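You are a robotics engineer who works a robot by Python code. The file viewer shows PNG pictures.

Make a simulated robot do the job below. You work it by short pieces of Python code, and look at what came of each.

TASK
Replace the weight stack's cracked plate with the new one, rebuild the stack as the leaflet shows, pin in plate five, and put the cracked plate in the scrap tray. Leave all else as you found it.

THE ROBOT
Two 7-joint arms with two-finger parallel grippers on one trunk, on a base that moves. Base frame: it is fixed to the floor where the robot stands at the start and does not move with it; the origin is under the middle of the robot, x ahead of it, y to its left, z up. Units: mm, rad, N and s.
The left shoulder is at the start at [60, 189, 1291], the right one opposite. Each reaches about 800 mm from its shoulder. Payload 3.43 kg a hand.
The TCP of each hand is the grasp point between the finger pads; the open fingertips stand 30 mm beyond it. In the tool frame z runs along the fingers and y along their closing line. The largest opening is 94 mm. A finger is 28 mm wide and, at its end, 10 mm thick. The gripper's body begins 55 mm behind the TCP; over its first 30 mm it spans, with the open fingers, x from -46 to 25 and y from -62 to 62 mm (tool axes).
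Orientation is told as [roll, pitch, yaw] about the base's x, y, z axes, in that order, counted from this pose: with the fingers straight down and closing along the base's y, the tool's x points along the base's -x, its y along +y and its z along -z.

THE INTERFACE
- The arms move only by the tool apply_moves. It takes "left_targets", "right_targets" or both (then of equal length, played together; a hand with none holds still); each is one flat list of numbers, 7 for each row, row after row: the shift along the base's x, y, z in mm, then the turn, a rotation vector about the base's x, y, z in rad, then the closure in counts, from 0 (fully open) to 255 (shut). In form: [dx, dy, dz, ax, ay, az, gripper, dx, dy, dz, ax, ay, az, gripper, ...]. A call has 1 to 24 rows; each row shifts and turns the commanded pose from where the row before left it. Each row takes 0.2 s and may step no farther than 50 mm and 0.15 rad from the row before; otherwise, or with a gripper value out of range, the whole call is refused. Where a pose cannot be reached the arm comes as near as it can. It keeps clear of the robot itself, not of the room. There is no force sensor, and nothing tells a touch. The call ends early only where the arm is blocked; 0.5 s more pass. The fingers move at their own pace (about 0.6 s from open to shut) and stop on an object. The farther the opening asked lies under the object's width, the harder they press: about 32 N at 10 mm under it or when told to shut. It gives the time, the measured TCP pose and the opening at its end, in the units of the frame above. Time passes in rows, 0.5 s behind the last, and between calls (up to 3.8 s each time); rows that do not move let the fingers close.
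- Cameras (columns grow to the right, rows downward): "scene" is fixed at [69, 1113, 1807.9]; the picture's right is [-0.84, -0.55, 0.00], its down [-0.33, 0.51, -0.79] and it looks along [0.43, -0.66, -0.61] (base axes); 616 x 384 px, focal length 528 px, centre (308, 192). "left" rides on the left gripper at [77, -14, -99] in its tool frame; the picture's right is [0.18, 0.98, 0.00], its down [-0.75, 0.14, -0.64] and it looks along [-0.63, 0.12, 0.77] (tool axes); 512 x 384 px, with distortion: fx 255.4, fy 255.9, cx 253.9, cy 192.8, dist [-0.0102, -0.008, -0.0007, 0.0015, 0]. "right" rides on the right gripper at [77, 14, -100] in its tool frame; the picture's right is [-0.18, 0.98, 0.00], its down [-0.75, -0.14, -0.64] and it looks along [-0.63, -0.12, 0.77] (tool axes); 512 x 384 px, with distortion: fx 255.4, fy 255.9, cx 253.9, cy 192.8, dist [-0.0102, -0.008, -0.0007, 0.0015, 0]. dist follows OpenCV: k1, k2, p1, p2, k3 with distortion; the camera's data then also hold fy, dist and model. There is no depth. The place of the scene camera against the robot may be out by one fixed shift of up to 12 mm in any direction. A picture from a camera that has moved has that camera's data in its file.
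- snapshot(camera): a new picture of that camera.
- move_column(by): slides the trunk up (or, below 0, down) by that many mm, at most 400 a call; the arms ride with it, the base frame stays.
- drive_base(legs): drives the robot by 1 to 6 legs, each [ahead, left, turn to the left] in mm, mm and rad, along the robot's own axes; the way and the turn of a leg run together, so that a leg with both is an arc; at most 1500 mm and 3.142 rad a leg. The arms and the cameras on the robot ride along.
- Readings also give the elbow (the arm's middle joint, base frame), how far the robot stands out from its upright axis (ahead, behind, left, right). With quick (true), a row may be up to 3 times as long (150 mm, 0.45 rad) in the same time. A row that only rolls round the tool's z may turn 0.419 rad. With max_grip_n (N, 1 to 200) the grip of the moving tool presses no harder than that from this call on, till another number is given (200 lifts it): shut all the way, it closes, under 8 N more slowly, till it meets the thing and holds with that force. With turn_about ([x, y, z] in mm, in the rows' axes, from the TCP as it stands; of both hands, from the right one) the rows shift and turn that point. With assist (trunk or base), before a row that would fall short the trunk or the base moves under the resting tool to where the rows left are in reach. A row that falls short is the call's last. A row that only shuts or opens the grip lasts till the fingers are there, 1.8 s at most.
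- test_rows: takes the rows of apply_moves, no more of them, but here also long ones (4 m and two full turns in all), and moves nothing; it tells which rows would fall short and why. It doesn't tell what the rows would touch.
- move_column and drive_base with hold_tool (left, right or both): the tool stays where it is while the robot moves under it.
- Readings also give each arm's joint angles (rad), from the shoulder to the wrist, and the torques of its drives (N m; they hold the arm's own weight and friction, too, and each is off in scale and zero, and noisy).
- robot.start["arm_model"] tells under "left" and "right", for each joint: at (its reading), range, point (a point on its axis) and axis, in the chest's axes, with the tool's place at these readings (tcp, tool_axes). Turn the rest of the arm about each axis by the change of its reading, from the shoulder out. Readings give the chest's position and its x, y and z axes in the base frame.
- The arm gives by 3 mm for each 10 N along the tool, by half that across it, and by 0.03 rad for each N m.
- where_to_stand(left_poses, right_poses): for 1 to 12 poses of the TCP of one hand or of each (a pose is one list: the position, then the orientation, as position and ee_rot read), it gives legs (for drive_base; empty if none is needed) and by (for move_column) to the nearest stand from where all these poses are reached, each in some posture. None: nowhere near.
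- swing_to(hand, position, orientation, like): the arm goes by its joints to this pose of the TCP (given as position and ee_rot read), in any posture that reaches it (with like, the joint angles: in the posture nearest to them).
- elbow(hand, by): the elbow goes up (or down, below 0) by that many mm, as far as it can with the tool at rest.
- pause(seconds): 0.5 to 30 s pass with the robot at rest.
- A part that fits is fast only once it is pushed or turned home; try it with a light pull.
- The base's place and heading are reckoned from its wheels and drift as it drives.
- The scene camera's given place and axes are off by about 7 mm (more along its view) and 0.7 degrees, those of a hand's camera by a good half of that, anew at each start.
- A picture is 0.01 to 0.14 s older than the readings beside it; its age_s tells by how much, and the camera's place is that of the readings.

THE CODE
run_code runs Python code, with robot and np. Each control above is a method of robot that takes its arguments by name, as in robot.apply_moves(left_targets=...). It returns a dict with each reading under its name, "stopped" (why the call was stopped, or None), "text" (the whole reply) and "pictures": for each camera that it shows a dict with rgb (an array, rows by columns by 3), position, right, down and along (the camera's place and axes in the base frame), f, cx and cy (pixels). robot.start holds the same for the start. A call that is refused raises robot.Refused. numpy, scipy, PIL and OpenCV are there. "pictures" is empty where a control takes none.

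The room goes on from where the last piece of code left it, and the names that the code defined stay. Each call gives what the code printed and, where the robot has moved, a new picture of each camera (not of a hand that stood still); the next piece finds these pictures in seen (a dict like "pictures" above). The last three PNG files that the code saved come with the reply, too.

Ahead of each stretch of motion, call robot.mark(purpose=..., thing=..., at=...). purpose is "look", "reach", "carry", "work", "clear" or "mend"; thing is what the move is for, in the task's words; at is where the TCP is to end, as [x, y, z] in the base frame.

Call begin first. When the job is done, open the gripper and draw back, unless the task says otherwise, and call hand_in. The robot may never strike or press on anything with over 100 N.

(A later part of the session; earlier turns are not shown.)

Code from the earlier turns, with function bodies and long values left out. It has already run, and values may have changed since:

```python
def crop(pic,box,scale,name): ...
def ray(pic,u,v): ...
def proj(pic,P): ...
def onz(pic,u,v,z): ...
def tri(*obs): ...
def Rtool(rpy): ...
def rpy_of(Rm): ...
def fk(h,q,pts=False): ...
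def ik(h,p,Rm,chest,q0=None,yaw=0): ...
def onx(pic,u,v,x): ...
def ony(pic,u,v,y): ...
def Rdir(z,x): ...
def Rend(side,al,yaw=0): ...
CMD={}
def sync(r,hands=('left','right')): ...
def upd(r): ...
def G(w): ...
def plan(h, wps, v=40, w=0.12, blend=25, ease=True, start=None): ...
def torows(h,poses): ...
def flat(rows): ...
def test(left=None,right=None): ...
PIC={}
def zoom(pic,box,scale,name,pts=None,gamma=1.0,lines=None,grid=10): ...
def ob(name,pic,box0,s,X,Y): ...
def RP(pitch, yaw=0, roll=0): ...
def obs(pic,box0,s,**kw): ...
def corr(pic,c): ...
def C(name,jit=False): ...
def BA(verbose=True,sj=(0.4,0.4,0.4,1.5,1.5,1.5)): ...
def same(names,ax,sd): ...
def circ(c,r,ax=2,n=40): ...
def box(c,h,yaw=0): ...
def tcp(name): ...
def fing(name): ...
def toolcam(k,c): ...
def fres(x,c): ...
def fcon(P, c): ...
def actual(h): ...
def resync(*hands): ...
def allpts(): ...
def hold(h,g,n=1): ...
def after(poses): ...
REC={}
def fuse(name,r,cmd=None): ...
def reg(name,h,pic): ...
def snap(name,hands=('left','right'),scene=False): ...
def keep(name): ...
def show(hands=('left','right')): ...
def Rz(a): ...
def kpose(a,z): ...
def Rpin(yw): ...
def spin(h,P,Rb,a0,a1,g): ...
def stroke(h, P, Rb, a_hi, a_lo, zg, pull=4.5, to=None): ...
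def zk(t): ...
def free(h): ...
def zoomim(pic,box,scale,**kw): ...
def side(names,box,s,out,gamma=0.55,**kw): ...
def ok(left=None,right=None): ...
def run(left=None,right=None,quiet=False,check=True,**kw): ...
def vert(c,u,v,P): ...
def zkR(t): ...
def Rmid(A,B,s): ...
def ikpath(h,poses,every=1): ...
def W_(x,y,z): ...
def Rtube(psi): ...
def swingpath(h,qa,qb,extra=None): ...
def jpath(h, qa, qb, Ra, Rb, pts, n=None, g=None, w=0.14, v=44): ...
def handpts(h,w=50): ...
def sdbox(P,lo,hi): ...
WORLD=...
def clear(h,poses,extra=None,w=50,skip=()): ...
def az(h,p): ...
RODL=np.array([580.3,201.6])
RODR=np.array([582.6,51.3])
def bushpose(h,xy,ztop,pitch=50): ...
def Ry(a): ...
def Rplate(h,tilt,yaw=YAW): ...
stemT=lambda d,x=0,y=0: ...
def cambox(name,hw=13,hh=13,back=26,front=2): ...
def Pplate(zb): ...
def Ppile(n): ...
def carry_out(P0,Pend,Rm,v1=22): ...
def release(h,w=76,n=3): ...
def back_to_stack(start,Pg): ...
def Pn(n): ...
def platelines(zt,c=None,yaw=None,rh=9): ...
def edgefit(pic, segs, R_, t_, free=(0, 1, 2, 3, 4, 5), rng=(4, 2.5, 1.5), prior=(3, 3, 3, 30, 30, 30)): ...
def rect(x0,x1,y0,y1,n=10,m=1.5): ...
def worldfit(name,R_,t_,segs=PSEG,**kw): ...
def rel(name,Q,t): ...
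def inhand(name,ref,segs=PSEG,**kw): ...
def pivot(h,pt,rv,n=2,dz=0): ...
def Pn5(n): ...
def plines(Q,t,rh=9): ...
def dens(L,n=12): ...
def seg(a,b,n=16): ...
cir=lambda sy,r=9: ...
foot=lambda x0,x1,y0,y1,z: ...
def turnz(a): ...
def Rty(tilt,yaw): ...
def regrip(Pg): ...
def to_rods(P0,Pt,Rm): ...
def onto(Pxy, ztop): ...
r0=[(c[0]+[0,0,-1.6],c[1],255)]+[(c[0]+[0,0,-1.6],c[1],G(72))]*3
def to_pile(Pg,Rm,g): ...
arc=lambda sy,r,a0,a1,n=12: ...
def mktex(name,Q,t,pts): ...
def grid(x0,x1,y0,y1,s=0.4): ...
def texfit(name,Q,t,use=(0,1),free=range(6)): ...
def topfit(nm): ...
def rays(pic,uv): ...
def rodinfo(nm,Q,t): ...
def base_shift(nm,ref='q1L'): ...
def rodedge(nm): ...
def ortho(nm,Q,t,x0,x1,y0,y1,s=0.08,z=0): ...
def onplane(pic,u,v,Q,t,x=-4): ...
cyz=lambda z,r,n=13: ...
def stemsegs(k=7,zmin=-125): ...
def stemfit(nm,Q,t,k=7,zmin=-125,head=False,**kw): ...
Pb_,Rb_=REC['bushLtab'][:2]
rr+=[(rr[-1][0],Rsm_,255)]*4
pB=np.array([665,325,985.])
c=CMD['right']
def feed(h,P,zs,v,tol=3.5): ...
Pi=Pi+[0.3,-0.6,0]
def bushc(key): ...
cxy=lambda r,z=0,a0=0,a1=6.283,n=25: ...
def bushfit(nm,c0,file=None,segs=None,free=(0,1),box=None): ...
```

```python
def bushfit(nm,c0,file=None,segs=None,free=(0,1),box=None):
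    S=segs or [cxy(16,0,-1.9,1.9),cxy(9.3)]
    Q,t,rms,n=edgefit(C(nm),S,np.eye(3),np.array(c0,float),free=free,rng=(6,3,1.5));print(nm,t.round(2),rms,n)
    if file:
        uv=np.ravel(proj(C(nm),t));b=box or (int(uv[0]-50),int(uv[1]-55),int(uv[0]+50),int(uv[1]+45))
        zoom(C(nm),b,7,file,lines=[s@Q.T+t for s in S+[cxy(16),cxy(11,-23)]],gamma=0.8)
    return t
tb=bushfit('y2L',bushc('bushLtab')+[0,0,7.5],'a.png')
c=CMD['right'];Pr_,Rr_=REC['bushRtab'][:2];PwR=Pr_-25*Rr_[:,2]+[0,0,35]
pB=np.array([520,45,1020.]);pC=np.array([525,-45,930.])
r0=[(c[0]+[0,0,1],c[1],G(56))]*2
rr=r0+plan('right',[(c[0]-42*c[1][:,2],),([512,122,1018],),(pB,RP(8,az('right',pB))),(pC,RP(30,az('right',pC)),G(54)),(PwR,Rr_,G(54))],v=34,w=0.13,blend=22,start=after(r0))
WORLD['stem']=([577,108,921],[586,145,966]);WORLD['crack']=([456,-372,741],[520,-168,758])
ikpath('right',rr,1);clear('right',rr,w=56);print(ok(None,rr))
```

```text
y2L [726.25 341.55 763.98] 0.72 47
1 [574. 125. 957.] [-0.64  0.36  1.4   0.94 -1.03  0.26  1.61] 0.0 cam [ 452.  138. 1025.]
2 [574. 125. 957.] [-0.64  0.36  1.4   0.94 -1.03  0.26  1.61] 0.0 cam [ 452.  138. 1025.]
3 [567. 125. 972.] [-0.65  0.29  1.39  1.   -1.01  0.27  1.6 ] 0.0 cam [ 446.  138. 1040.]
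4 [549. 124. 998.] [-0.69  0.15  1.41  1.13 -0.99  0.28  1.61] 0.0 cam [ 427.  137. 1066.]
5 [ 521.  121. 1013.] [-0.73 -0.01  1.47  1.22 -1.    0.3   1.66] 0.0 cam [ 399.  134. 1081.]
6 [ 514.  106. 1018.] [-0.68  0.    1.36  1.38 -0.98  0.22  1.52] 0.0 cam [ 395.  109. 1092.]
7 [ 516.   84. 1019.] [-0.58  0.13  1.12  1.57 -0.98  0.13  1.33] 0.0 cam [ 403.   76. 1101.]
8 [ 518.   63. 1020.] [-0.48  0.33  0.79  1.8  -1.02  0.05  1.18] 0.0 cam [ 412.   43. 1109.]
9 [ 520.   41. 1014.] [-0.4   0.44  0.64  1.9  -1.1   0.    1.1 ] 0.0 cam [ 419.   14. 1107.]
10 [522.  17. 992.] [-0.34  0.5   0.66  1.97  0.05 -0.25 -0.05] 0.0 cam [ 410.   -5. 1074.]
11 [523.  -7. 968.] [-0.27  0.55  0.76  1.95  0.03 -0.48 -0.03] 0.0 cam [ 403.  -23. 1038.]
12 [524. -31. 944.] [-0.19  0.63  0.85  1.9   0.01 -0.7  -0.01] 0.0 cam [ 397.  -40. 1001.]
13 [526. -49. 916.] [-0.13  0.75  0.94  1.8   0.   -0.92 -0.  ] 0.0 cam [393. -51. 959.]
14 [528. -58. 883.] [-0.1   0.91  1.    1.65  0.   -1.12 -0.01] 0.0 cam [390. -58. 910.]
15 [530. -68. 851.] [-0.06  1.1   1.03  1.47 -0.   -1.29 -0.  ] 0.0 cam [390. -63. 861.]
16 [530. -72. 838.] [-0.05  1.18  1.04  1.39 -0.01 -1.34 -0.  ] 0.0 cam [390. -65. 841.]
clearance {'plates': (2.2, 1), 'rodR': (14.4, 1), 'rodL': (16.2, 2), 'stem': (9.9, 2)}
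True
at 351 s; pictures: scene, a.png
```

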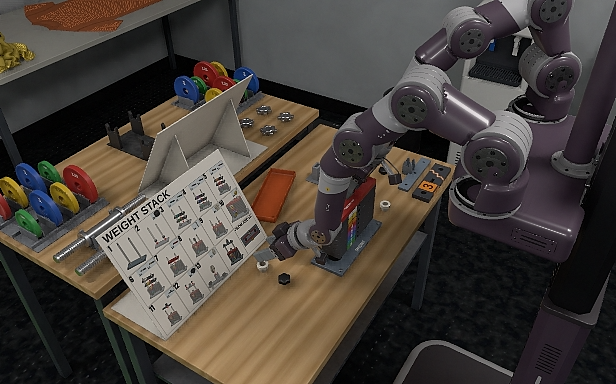

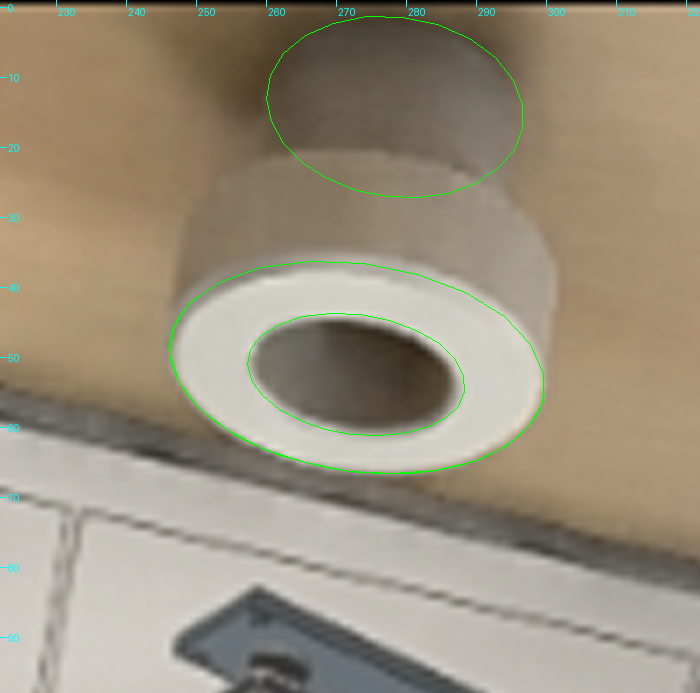

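```python
pB=np.array([526,80,1028.]);pB2=np.array([526,25,1005.]);pC=np.array([526,-42,930.])
rr=r0+plan('right',[(c[0]-42*c[1][:,2],),([530,120,1022],RP(14,8)),(pB,RP(2,az('right',pB))),(pB2,RP(8,az('right',pB2))),(pC,RP(30,az('right',pC)),G(54)),(PwR,Rr_,G(54))],v=34,w=0.13,blend=15,start=after(r0))
ikpath('right',rr,1);clear('right',rr,w=56);print(ok(None,rr))
```

```text
1 [574. 125. 957.] [-0.64  0.36  1.4   0.94 -1.03  0.26  1.61] 0.0 cam [ 452.  138. 1025.]
2 [574. 125. 957.] [-0.64  0.36  1.4   0.94 -1.03  0.26  1.61] 0.0 cam [ 452.  138. 1025.]
3 [567. 125. 972.] [-0.65  0.29  1.39  1.   -1.02  0.27  1.6 ] 0.0 cam [ 446.  138. 1040.]
4 [ 553.  124. 1000.] [-0.66  0.2   1.31  1.19 -0.94  0.26  1.52] 0.0 cam [ 432.  134. 1071.]
5 [ 534.  120. 1018.] [-0.65  0.27  1.01  1.49 -0.72  0.2   1.22] 0.0 cam [ 421.  121. 1100.]
6 [ 529.  110. 1024.] [-0.6   0.4   0.73  1.69 -0.5   0.16  0.86] 0.0 cam [ 422.  100. 1114.]
7 [ 528.   97. 1025.] [-0.55  0.46  0.62  1.76 -0.19  0.19  0.39] 0.0 cam [ 428.   78. 1122.]
8 [ 526.   85. 1027.] [-0.51  0.47  0.59  1.76 -0.03  0.26  0.08] 0.0 cam [ 436.   57. 1130.]
9 [ 526.   61. 1020.] [-0.45  0.46  0.62  1.79 -0.01  0.2   0.01] 0.0 cam [ 434.   33. 1122.]
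10 [ 526.   30. 1007.] [-0.36  0.44  0.68  1.84 -0.01  0.05  0.01] 0.0 cam [ 427.    8. 1103.]
11 [526.   8. 986.] [-0.3   0.45  0.77  1.87  0.04 -0.18 -0.04] 0.0 cam [ 416.  -10. 1071.]
12 [526. -12. 964.] [-0.25  0.49  0.87  1.86  0.03 -0.43 -0.02] 0.0 cam [ 407.  -26. 1036.]
13 [526. -32. 942.] [-0.18  0.56  0.97  1.81  0.01 -0.66 -0.01] 0.0 cam [399. -40. 999.]
14 [527. -47. 915.] [-0.13  0.67  1.06  1.71  0.   -0.88 -0.  ] 0.0 cam [393. -50. 957.]
15 [528. -57. 883.] [-0.1   0.84  1.13  1.55  0.   -1.08 -0.01] 0.0 cam [391. -57. 909.]
16 [530. -68. 851.] [-0.06  1.03  1.16  1.37 -0.   -1.25 -0.  ] 0.0 cam [390. -63. 860.]
17 [530. -72. 838.] [-0.05  1.12  1.16  1.3  -0.01 -1.3  -0.  ] 0.0 cam [390. -65. 841.]
clearance {'plates': (2.2, 1), 'rodR': (11.2, 9), 'rodL': (16.2, 2), 'stem': (9.9, 2)}
True
at 351 s; pictures: scene
```

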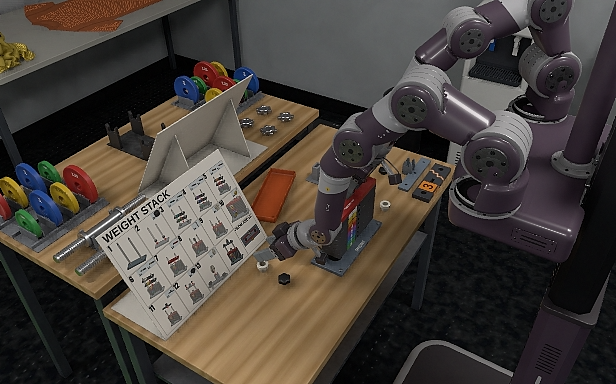

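```python
pB=np.array([521,80,1030.]);pB2=np.array([521,25,1005.])
rr=r0+plan('right',[(c[0]-42*c[1][:,2],),([528,120,1022],RP(14,8)),(pB,RP(1,az('right',pB))),(pB2,RP(7,az('right',pB2))),(pC,RP(30,az('right',pC)),G(54)),(PwR,Rr_,G(54))],v=34,w=0.13,blend=15,start=after(r0))
PgL=Pb_+[0.0,1.0,0.3]
rl=plan('left',[(PgL-8*Rb_[:,2]+[0,0,8],),(PgL,)],v=12,blend=8);rl+=[(PgL,Rb_,255)]*4
clear('left',rl,w=54);print(len(rl),len(rr))
robot.mark(purpose='reach',thing='bushings',at=PgL.tolist())
run(left=rl,right=rr);snap('y3',scene=True)
tb2=bushfit('y3R',bushc('bushRtab')+[0,0,8.5],'b.png')
side(['t2L','t4L','y3L'],(200,70,330,200),4,'a.png')
```

```text
clearance {'bushL': (9.6, 10), 'table': (16.9, 10)}
10 18
TEST: right hand would fall short: row 14, 15, 16, 17 (row 14: joint 3, 5 at its end (1 is at the shoulder); short by 29.0 mm and 0.122 rad; another posture of the arm reaches the last pose; with assist the robot looks for a place from which the rows are in reach)
Traceback (most recent call last):
  File "code150", line 7, in <module>
    run(left=rl,right=rr);snap('y3',scene=True)
    ~~~^^^^^^^^^^^^^^^^^^
  File "code41", line 14, in run
    if check and not ok(left,right): raise RuntimeError('rows not in reach; nothing moved')
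                                     ^^^^^^^^^^^^^^^^^^^^^^^^^^^^^^^^^^^^^^^^^^^^^^^^^^^^^^
RuntimeError: rows not in reach; nothing moved
at 351 s; pictures: scene
```

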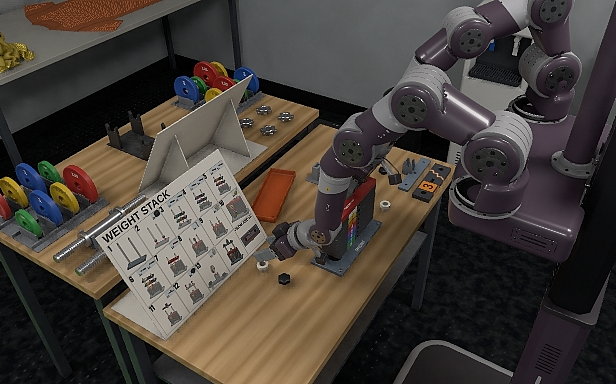

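```python
def rpath(xB=521,p1=-2,zc=965,yc=-50,dy=0):
    pB=np.array([xB,80,1030.]);pC=np.array([530,yc,zc])
    a=r0+plan('right',[(c[0]-42*c[1][:,2],),([528,120,1022],RP(14,8)),(pB,RP(1,az('right',pB)+dy)),(pC,RP(p1,az('right',pC)+dy),G(54)),(PwR,Rr_,G(54))],v=34,w=0.145,blend=15,start=after(r0))
    return a
import io,contextlib
for kw in[dict(),dict(dy=0.5),dict(dy=-0.5),dict(p1=-6),dict(p1=-6,dy=0.6),dict(p1=-6,dy=-0.6),dict(zc=1000,p1=0),dict(zc=1000,p1=0,dy=.6),dict(zc=1000,p1=0,dy=-.6)]:
    with contextlib.redirect_stdout(io.StringIO()): g=ok(None,rpath(**kw))
    print(kw,g,len(rpath(**kw)))
ikpath('right',rpath(zc=1000,p1=0),1);clear('right',rpath(zc=1000,p1=0),w=56)
```

```text
{} True 20
{'dy': 0.5} True 20
{'dy': -0.5} True 20
{'p1': -6} True 20
{'p1': -6, 'dy': 0.6} True 20
{'p1': -6, 'dy': -0.6} True 20
{'zc': 1000, 'p1': 0} True 19
{'zc': 1000, 'p1': 0, 'dy': 0.6} True 19
{'zc': 1000, 'p1': 0, 'dy': -0.6} True 19
1 [574. 125. 957.] [-0.64  0.36  1.4   0.94 -1.03  0.26  1.61] 0.0 cam [ 452.  138. 1025.]
2 [574. 125. 957.] [-0.64  0.36  1.4   0.94 -1.03  0.26  1.61] 0.0 cam [ 452.  138. 1025.]
3 [568. 125. 972.] [-0.65  0.29  1.39  1.   -1.02  0.27  1.6 ] 0.0 cam [ 446.  138. 1040.]
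4 [ 552.  124. 1000.] [-0.67  0.2   1.31  1.19 -0.94  0.26  1.52] 0.0 cam [ 432.  134. 1071.]
5 [ 531.  120. 1019.] [-0.65  0.28  0.98  1.51 -0.71  0.19  1.2 ] 0.0 cam [ 419.  119. 1102.]
6 [ 526.  108. 1024.] [-0.6   0.41  0.71  1.72 -0.44  0.16  0.78] 0.0 cam [ 420.   97. 1116.]
7 [ 524.   95. 1027.] [-0.55  0.45  0.63  1.76 -0.13  0.21  0.3 ] 0.0 cam [ 427.   74. 1126.]
8 [ 522.   80. 1029.] [-0.5   0.46  0.61  1.75 -0.01  0.3   0.02] 0.0 cam [ 435.   51. 1135.]
9 [ 523.   52. 1023.] [-0.42  0.45  0.62  1.77  0.    0.28  0.  ] 0.0 cam [ 436.   29. 1131.]
10 [ 525.   20. 1016.] [-0.33  0.45  0.64  1.79  0.    0.25  0.  ] 0.0 cam [ 437.    5. 1124.]
11 [ 527.  -12. 1009.] [-0.24  0.46  0.66  1.8   0.    0.22  0.  ] 0.0 cam [ 439.  -19. 1117.]
12 [ 530.  -43. 1001.] [-0.14  0.48  0.67  1.79 -0.    0.2   0.  ] 0.0 cam [ 441.  -41. 1109.]
13 [530. -53. 979.] [-0.11  0.52  0.7   1.85  0.09 -0.04 -0.09] 0.0 cam [ 430.  -50. 1076.]
14 [530. -56. 952.] [-0.1   0.56  0.8   1.83  0.02 -0.31 -0.02] 0.0 cam [ 417.  -53. 1035.]
15 [530. -60. 926.] [-0.09  0.64  0.9   1.78  0.01 -0.58 -0.01] 0.0 cam [407. -56. 993.]
16 [530. -63. 900.] [-0.08  0.74  1.    1.69  0.01 -0.83 -0.01] 0.0 cam [399. -59. 949.]
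17 [530. -67. 874.] [-0.07  0.89  1.07  1.56  0.   -1.05 -0.01] 0.0 cam [394. -62. 904.]
18 [530. -70. 848.] [-0.06  1.06  1.11  1.4  -0.   -1.25 -0.  ] 0.0 cam [391. -64. 859.]
19 [530. -72. 838.] [-0.05  1.14  1.12  1.33 -0.01 -1.32 -0.  ] 0.0 cam [390. -65. 841.]
clearance {'plates': (2.2, 1), 'rodR': (11.6, 10), 'rodL': (16.2, 2), 'stem': (9.9, 2)}
at 351 s; pictures: scene
```

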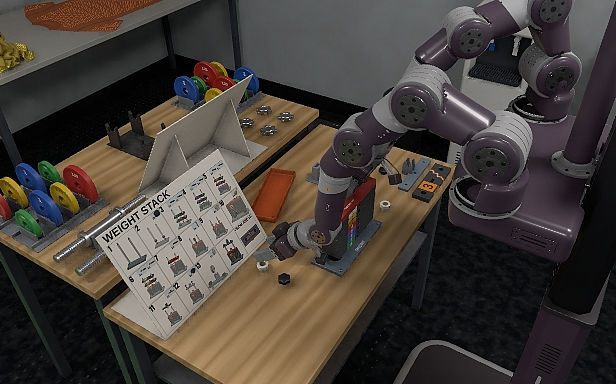

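```python
rr=rpath(zc=1000,p1=0)
run(left=rl,right=rr);snap('y3',scene=True)
tb2=bushfit('y3R',bushc('bushRtab')+[0,0,8.5],'b.png')
side(['t2L','t4L','y3L'],(200,70,330,200),4,'a.png')
```

```text
left cmd [714.9 339.9 788.4] err [ 0.3  0.5 -0.6] mrad [-6. -3.  3.] w 30.5
   q [0.106, 1.353, 0.902, 0.67, -0.01, -0.658, 0.01] tau [-0.1, -15.45, -6.94, -3.27, -0.01, -0.75, 0.0]
right cmd [530.4 -71.7 837.8] err [ 2.1 -2.4  1.8] mrad [-2. -2. -3.] w 55.0
   q [-0.049, 0.801, 1.583, 1.016, -0.002, -1.134, -0.003] tau [0.16, -10.74, -4.58, -0.35, 0.11, -1.35, 0.04]
stopped None t 355.7 chest [153.4, 99.9, 1270.0]
y3R [562.7  -70.04 763.59] 0.65 48
at 356 s; pictures: scene, right, left, b.png, a.png
```

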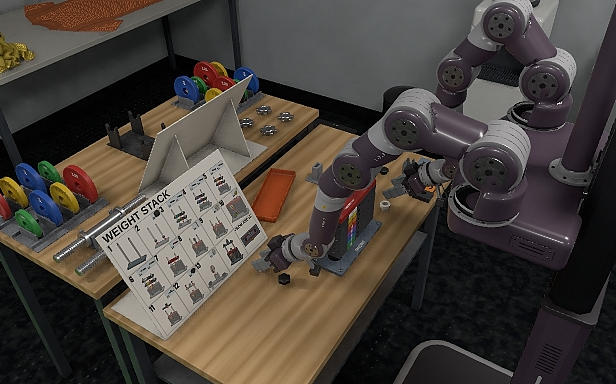

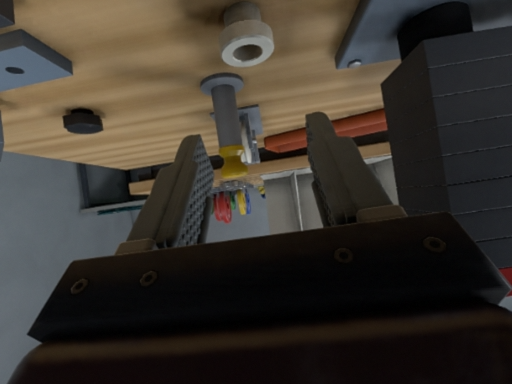

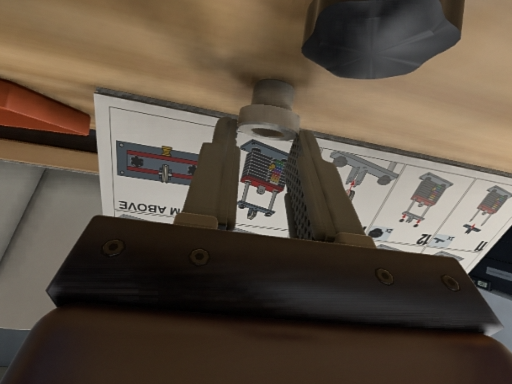

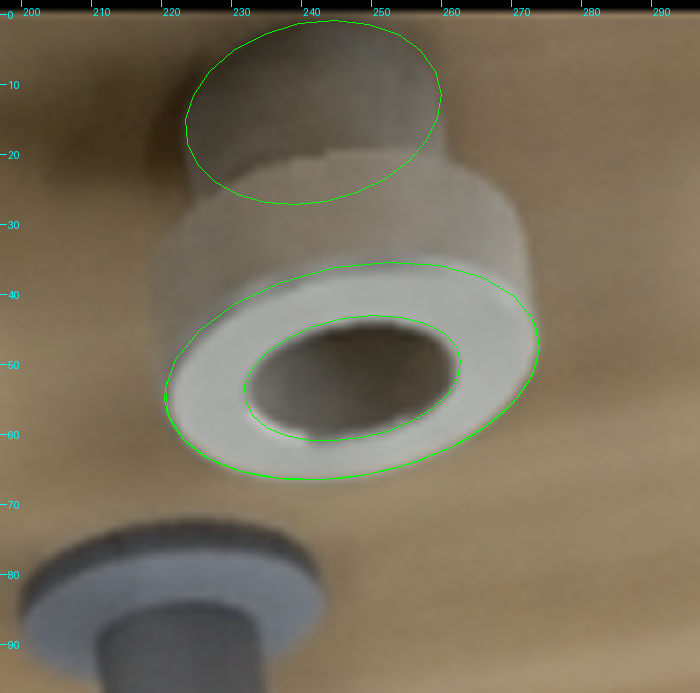

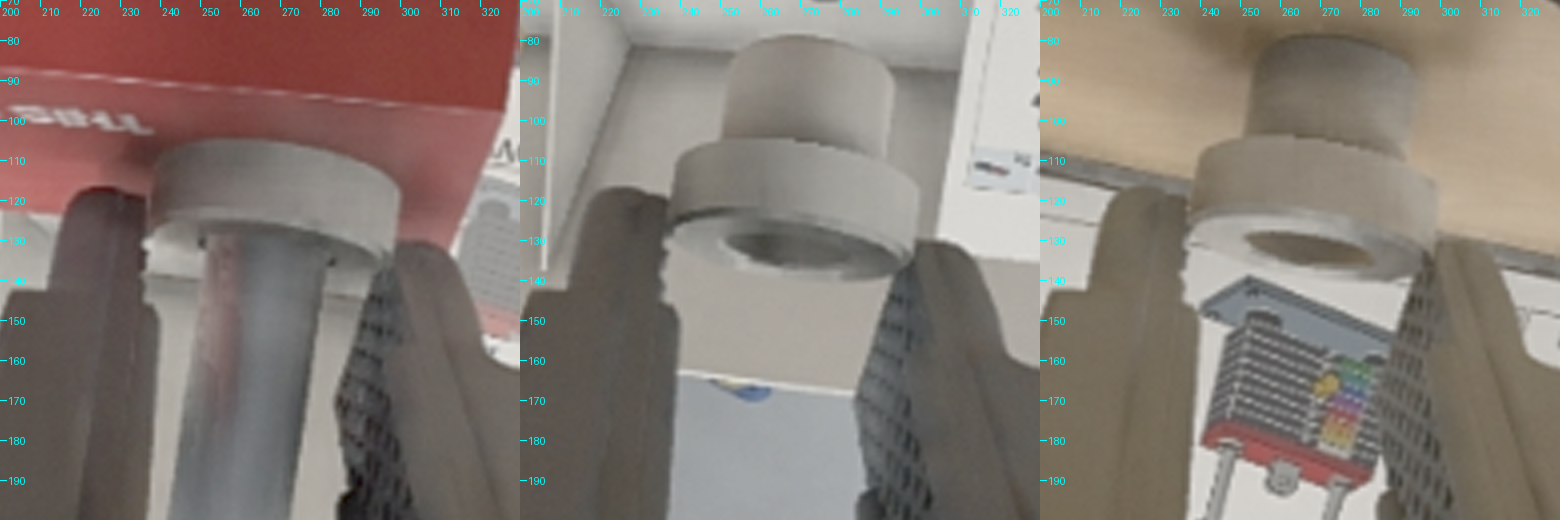

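```python
PL,RL_=REC['bushL'][:2]
p1=PgL+[0,0,45];p2=np.array([635,270,1060.]);p3=PL+[4,6,182]
rl=plan('left',[(p1,),(p2,RP(50,az('left',p2))),(p3,RL_),(PL+[0,0,168],)],v=36,blend=30)
PgR=Pr_+[0.4,0.2,0.2]
rr=plan('right',[(PgR-8*Rr_[:,2]+[0,0,8],),(PgR,)],v=12,blend=8);rr+=[(PgR,Rr_,255)]*4
bpts=lambda key:(np.vstack([cxy(16,8),cxy(16,0),cxy(11,-15)])+bushc(key)-REC[key][0])@REC[key][1]
clear('left',rl[2:],extra=bpts('bushL'),w=31);clear('right',rr,w=54)
robot.mark(purpose='carry',thing='left bushing',at=PL.tolist())
run(left=rl,right=rr);snap('y4',scene=True)
print([k for k in PIC if k.startswith('t')])
side(['t3L','y4L'],(200,0,330,160),5,'a.png');side(['t7R','t8R','y4R'],(190,60,320,190),4,'b.png')
```

```text
clearance {'rodL': (7.0, 11)}
clearance {'bushR': (10.6, 10), 'base': (26.5, 6), 'table': (15.4, 10)}
left cmd [ 570.9  204.1 1120.6] err [-0.2  0.8 -0.2] mrad [-1.  2.  0.] w 30.5
   q [-0.223, -0.12, 1.133, 1.97, -0.01, -0.712, 0.003] tau [0.17, -8.31, -8.79, -2.76, -0.04, -0.77, -0.03]
right cmd [549.9 -70.4 786.9] err [ 0.6 -1.2  1. ] mrad [-0. -8. -1.] w 30.6
   q [-0.052, 1.297, 1.297, 0.771, -0.002, -1.101, 0.0] tau [0.26, -9.55, -3.03, -0.09, 0.17, -0.24, -0.1]
stopped None t 358.9 chest [153.2, 99.5, 1301.2]
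['t0S', 't0R', 't0L', 't1L', 't1R', 't2L', 't2R', 't3L', 't4L', 't4R', 't5L', 't5R', 't6L', 't6R', 't7L', 't7R', 't8L', 't8R', 't9R']
at 359 s; pictures: scene, right, left, a.png, b.png
```

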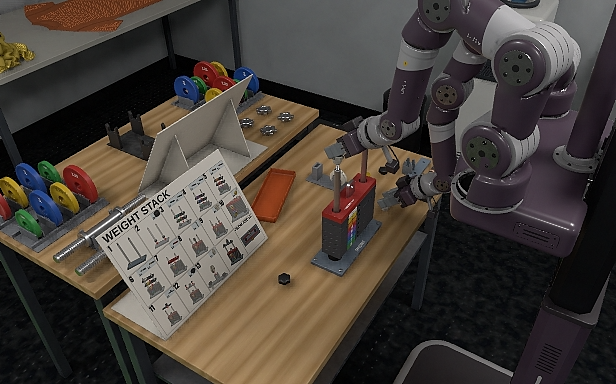

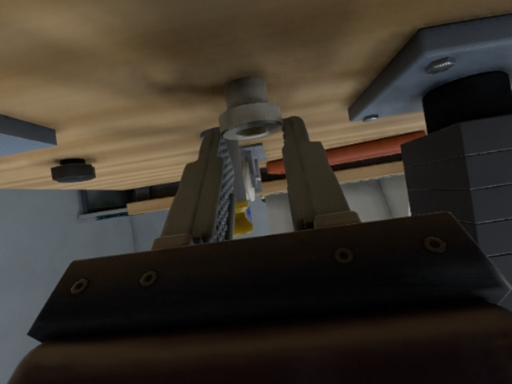

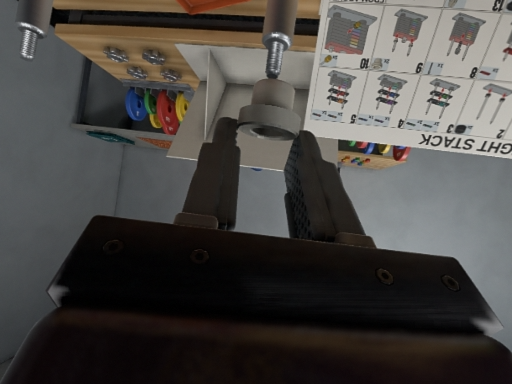

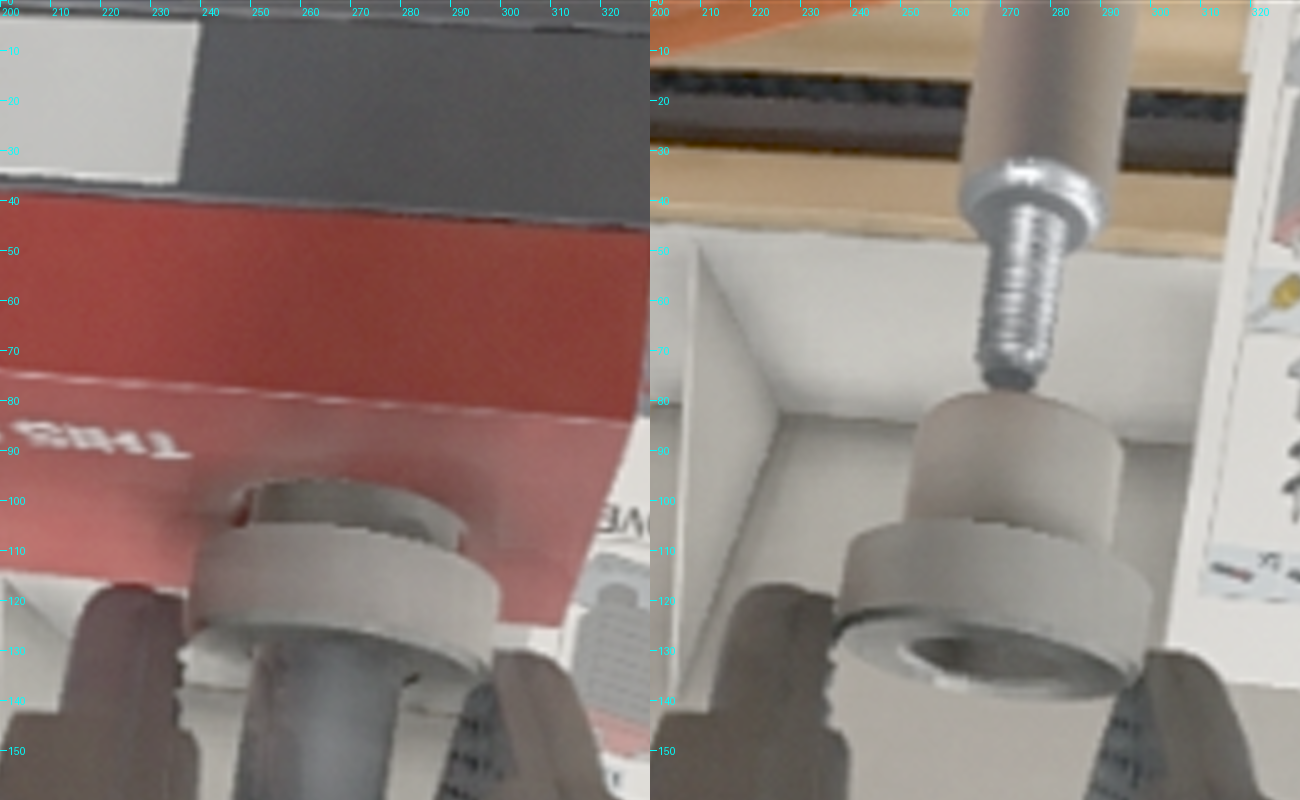

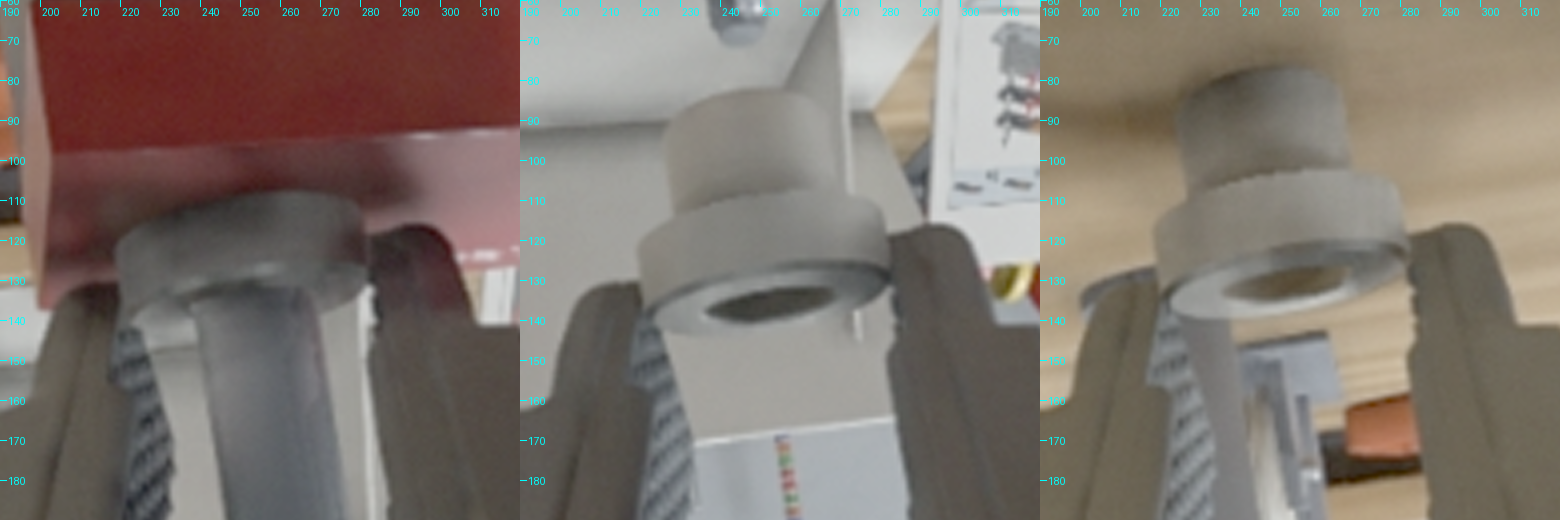

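```python
def zgo(h,P,z,v): return plan(h,[(np.r_[P[:2],z],)],v=v,ease=False)
run(left=zgo('left',PL+[0,-0.3,0],PL[2]+148.5,5));snap('y5',hands=('left',))
def rodlines(xy,z0=1051): return [cxy(8,0)+np.r_[xy[:2],z0-1],cxy(7,0)+np.r_[xy[:2],z0]]+[np.array([np.r_[xy[:2],z] for z in np.linspace(z0-40,z0+16,10)])]
def bushlines(nm,key,d=(0,0,0)):
    p,Rm=tcp(nm);T=lambda P:((P+d+bushc(key)-REC[key][0])@REC[key][1])@Rm.T+p
    return [T(cxy(16,8)),T(cxy(16,0)),T(cxy(11,-15))]
zoom(C('y5L'),(220,20,330,150),7,'a.png',lines=rodlines(RODL)+bushlines('y5L','bushL'),gamma=0.7)
zoom(C('y5L'),(220,20,330,150),7,'b.png',gamma=0.7)
```

```text
left cmd [ 570.9  203.8 1101.1] err [-0.3  1.   0. ] mrad [-1.  1. -0.] w 30.5
   q [-0.227, -0.035, 1.161, 1.927, -0.007, -0.784, 0.002] tau [-0.15, -8.76, -8.38, -2.4, -0.03, -0.78, -0.01]
stopped None t 360.3 chest [153.6, 98.9, 1304.4]
at 360 s; pictures: scene, left, a.png, b.png
```

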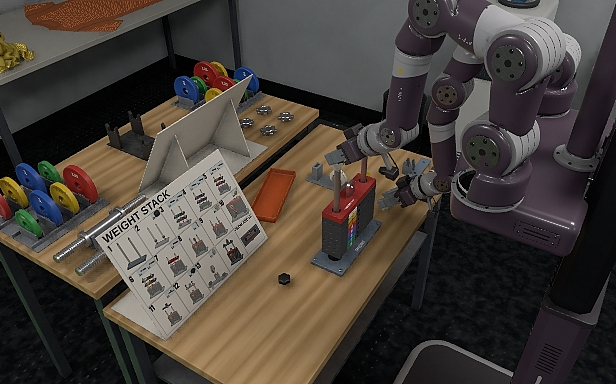

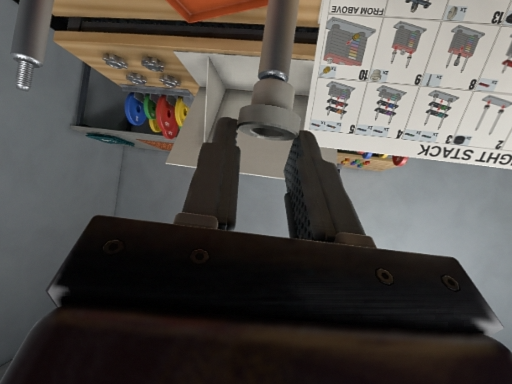

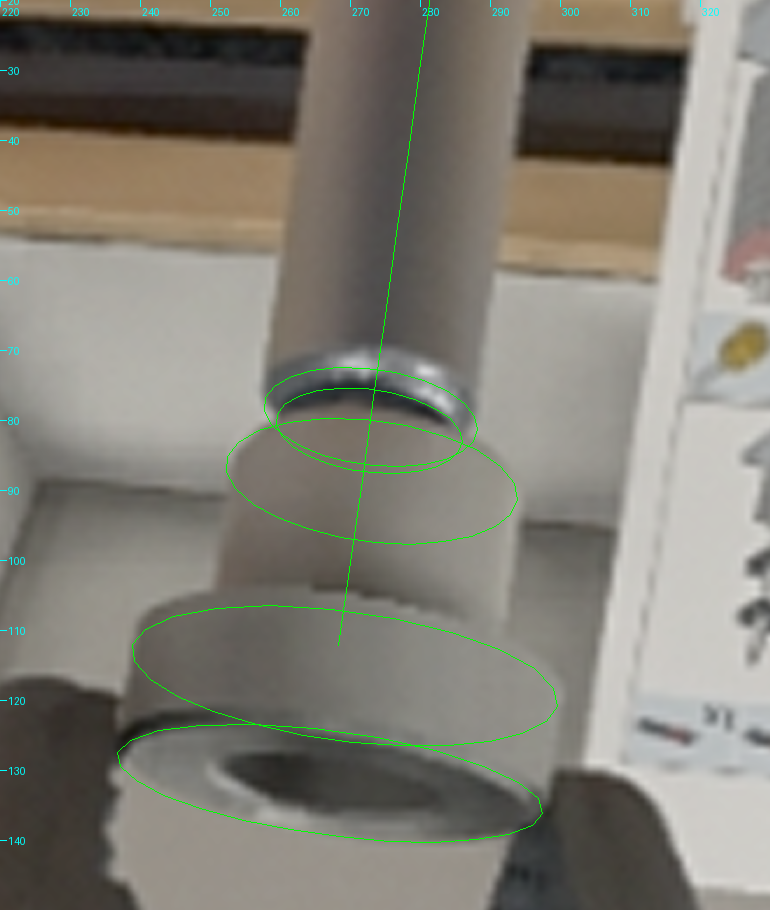

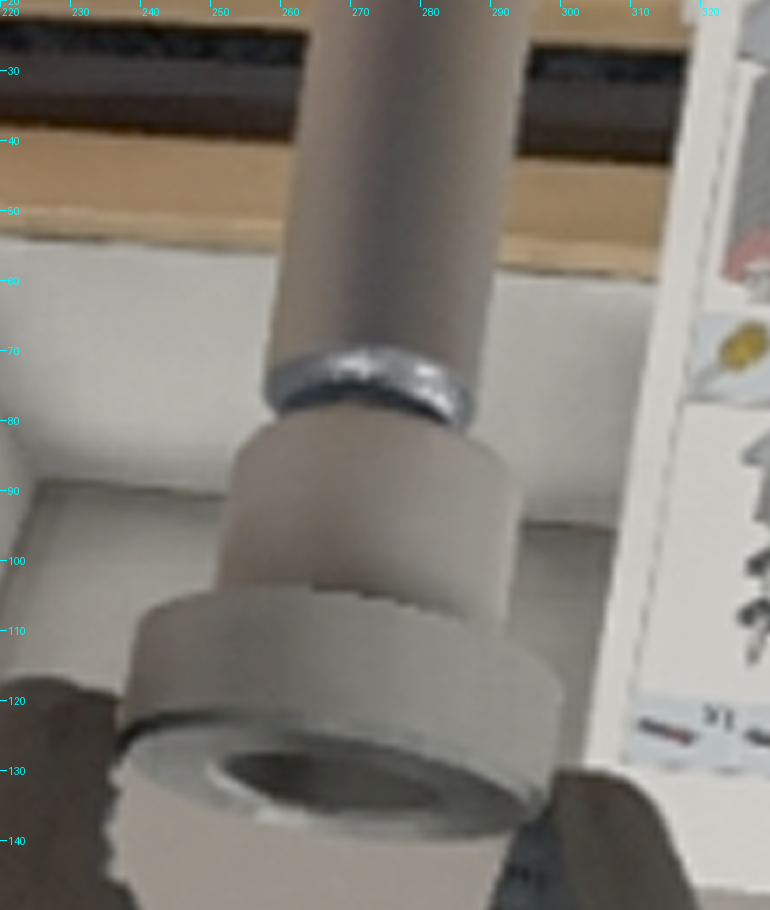

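```python
PLx=PL+[-0.2,-0.8,0]
r=zgo('left',PLx,PL[2]+134,3)
run(left=r);snap('y6',hands=('left',))
side(['t3L','y6L'],(200,20,330,160),5,'a.png')
```

```text
left cmd [ 570.7  203.3 1086.6] err [0.  0.9 1.2] mrad [-1.  2.  1.] w 30.5
   q [-0.227, 0.01, 1.189, 1.887, -0.009, -0.817, 0.003] tau [0.87, -8.85, -8.28, -2.52, 0.12, -0.89, 0.0]
stopped None t 361.5 chest [153.3, 98.6, 1304.4]
at 362 s; pictures: scene, left, a.png
```

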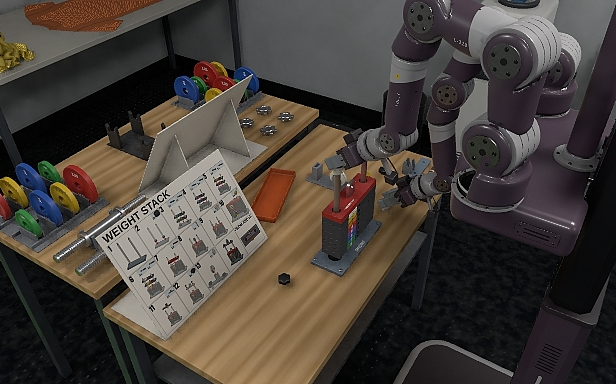

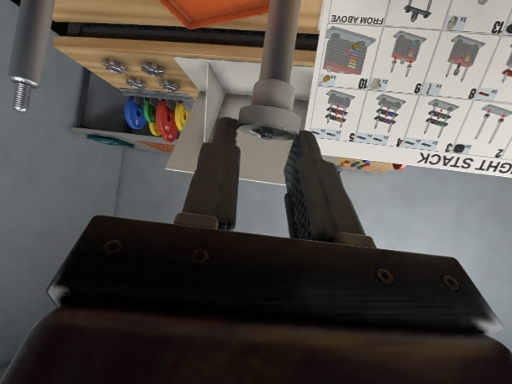

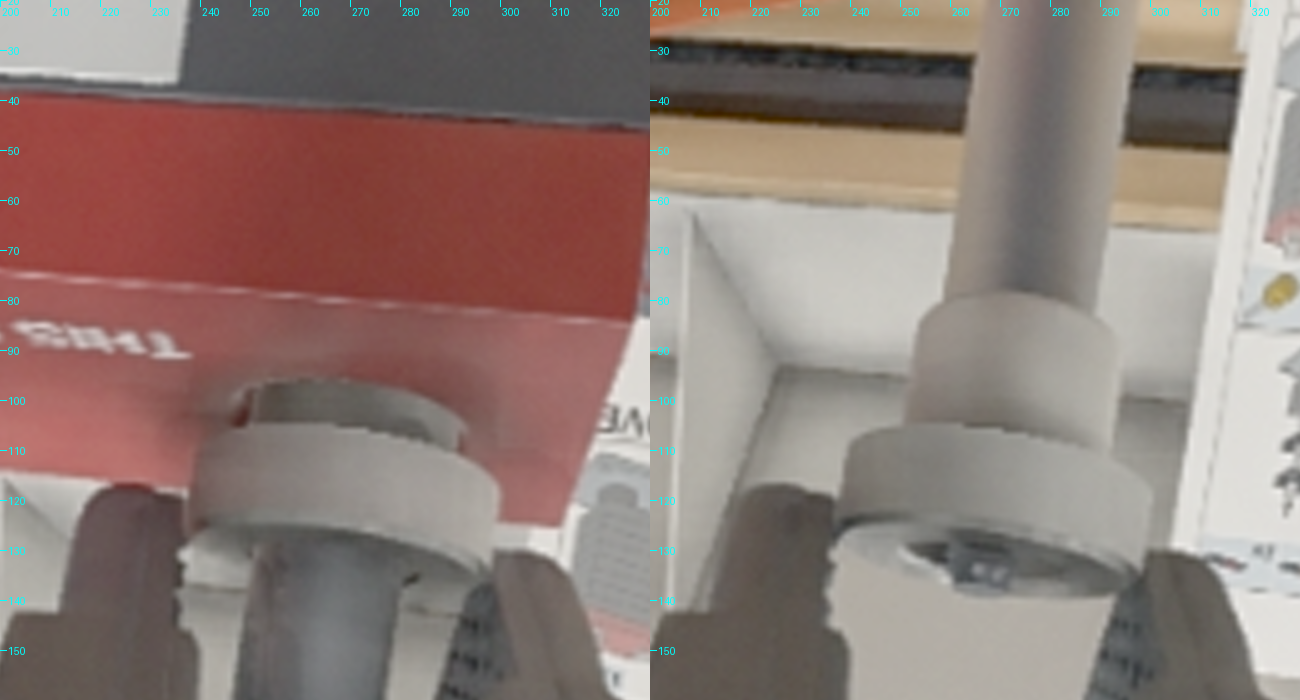

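```python
PR,RR_=REC['bushR'][:2]
rl=plan('left',[(PLx+[0,0.3,19],)],v=13)
p1=PgR+[0,0,50];p2=np.array([545,-30,1050.]);p3=PR+[-3,-6,183]
rr=plan('right',[(p1,),(p2,RP(50,az('right',p2))),(p3,RR_),(PR+[0,0,170],)],v=36,blend=30)
clear('right',rr[2:],extra=bpts('bushR')+0,w=31);print(len(rl),len(rr))
run(left=rl,right=rr);snap('y7',scene=True)
side(['t3L','y7L'],(200,20,330,160),5,'a.png')
zoom(C('y7R'),(190,10,300,150),7,'b.png',lines=rodlines(RODR)+bushlines('y7R','bushR',(0,0,-2.5)),gamma=0.7)
```

```text
clearance {'rodR': (8.3, 11)}
10 13
left cmd [570.7 203.6 971.6] err [0.6 0.8 0.8] mrad [-1.  5.  0.] w 30.5
   q [-0.229, 0.457, 1.379, 1.438, -0.003, -1.002, 0.0] tau [0.18, -12.54, -8.34, -2.66, 0.09, -1.31, 0.0]
right cmd [ 571.9   46.2 1121.9] err [ 0.2 -2.4 -0.1] mrad [ 1. -2. -2.] w 30.6
   q [-0.349, -0.07, 1.148, 1.888, -0.016, -0.698, 0.003] tau [0.14, -8.36, -9.16, -3.46, 0.08, -1.34, -0.04]
stopped None t 365.2 chest [151.9, 98.3, 1311.0]
at 365 s; pictures: scene, right, left, a.png, b.png
```

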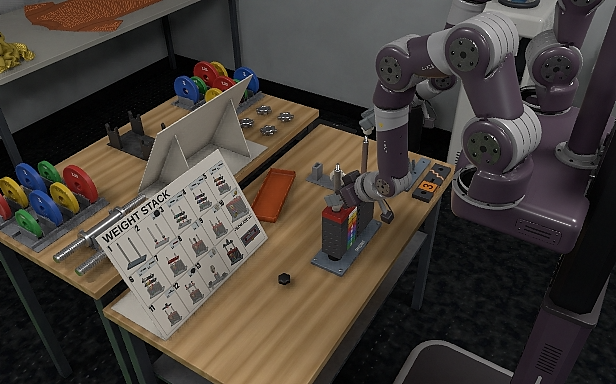

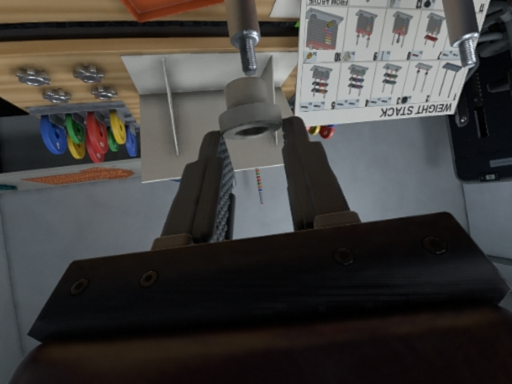

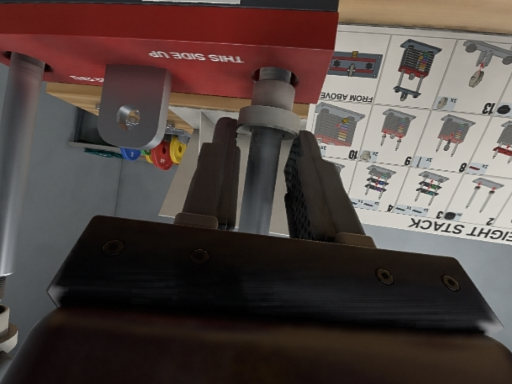

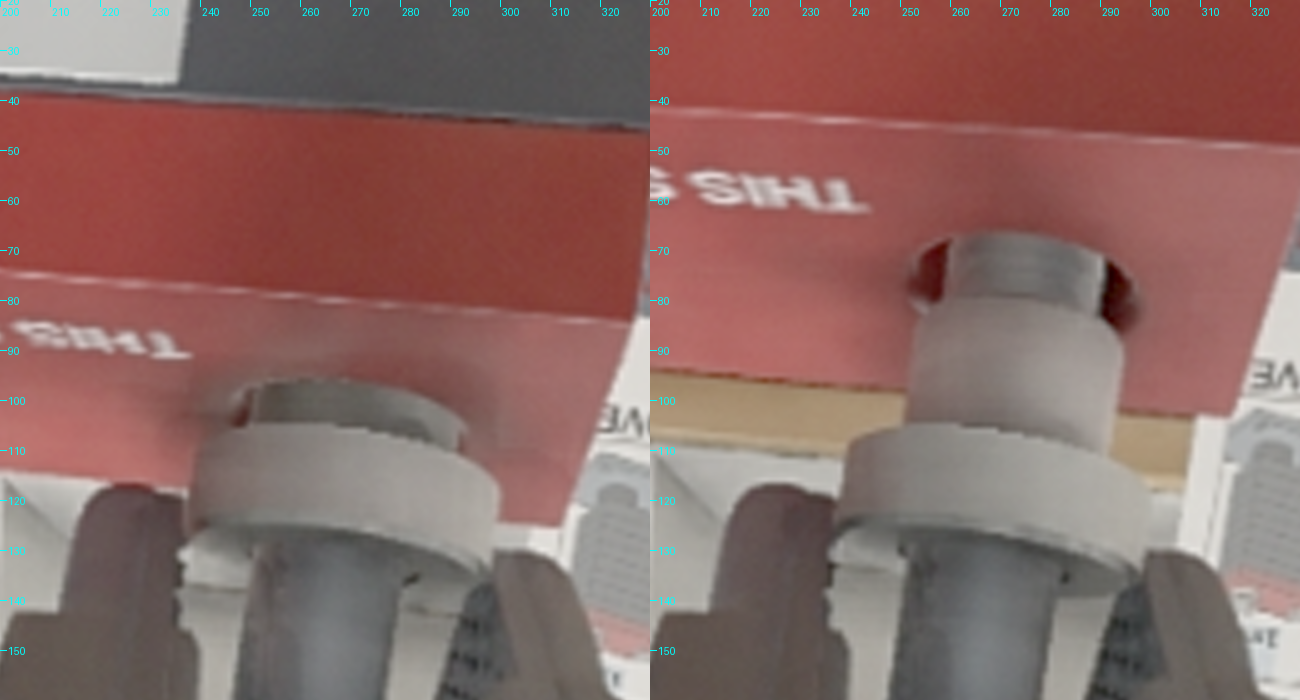

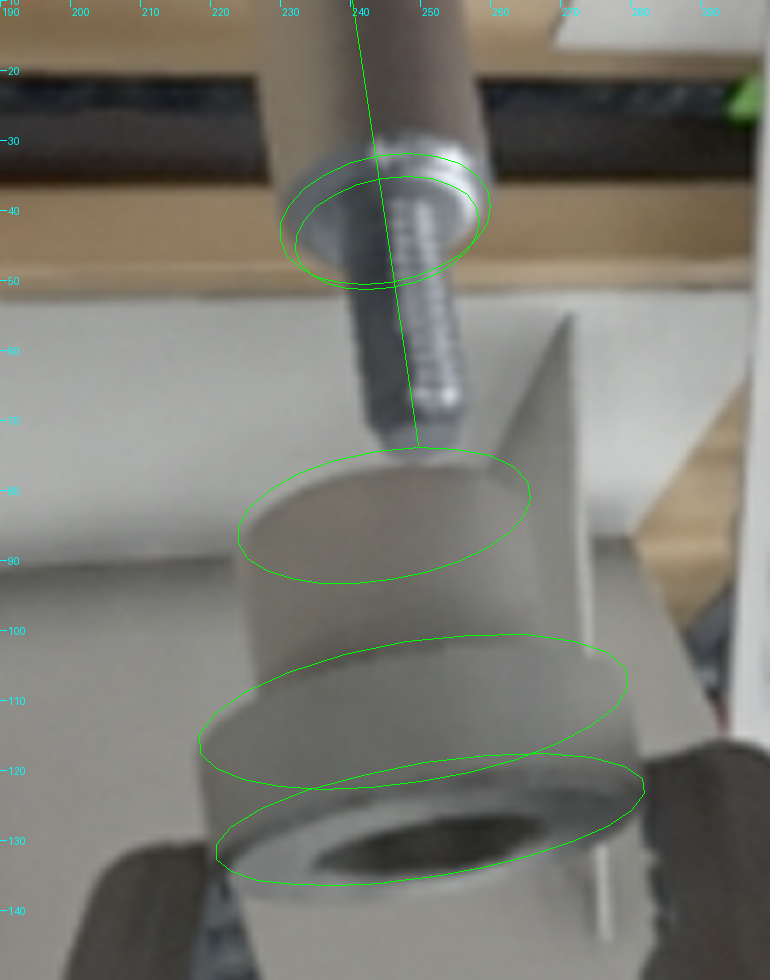

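```python
rl=zgo('left',PLx+[0,0.3,0],PL[2]-0.3,3)
PRx=PR+[-0.8,3.0,0]
rr=[(PRx+[0,0,169],RR_,255)]+plan('right',[(PRx+[0,0,150.5],)],v=4,ease=False,start=[PRx+[0,0,169],RR_,255])
run(left=rl,right=rr);snap('y8')
side(['t2L','y8L'],(200,40,330,160),5,'a.png')
zoom(C('y8R'),(190,10,300,150),7,'b.png',lines=rodlines(RODR)+bushlines('y8R','bushR',(0,0,-1.3)),gamma=0.7)
```

```text
left cmd [570.7 203.6 952.3] err [-0.9  1.5  1.7] mrad [-8.  0.  1.] w 30.5
   q [-0.225, 0.545, 1.388, 1.363, -0.012, -1.028, 0.007] tau [0.51, -10.51, -6.27, -2.22, 0.29, -0.62, -0.18]
right cmd [ 571.1   49.2 1102.4] err [ 0.9 -0.2  0.6] mrad [ 0. -2. -1.] w 30.6
   q [-0.372, -0.007, 1.183, 1.836, 0.012, -0.744, -0.003] tau [0.15, -9.27, -9.1, -3.01, 0.07, -1.3, -0.01]
stopped None t 367.0 chest [151.7, 98.4, 1311.1]
at 367 s; pictures: scene, right, left, a.png, b.png
```

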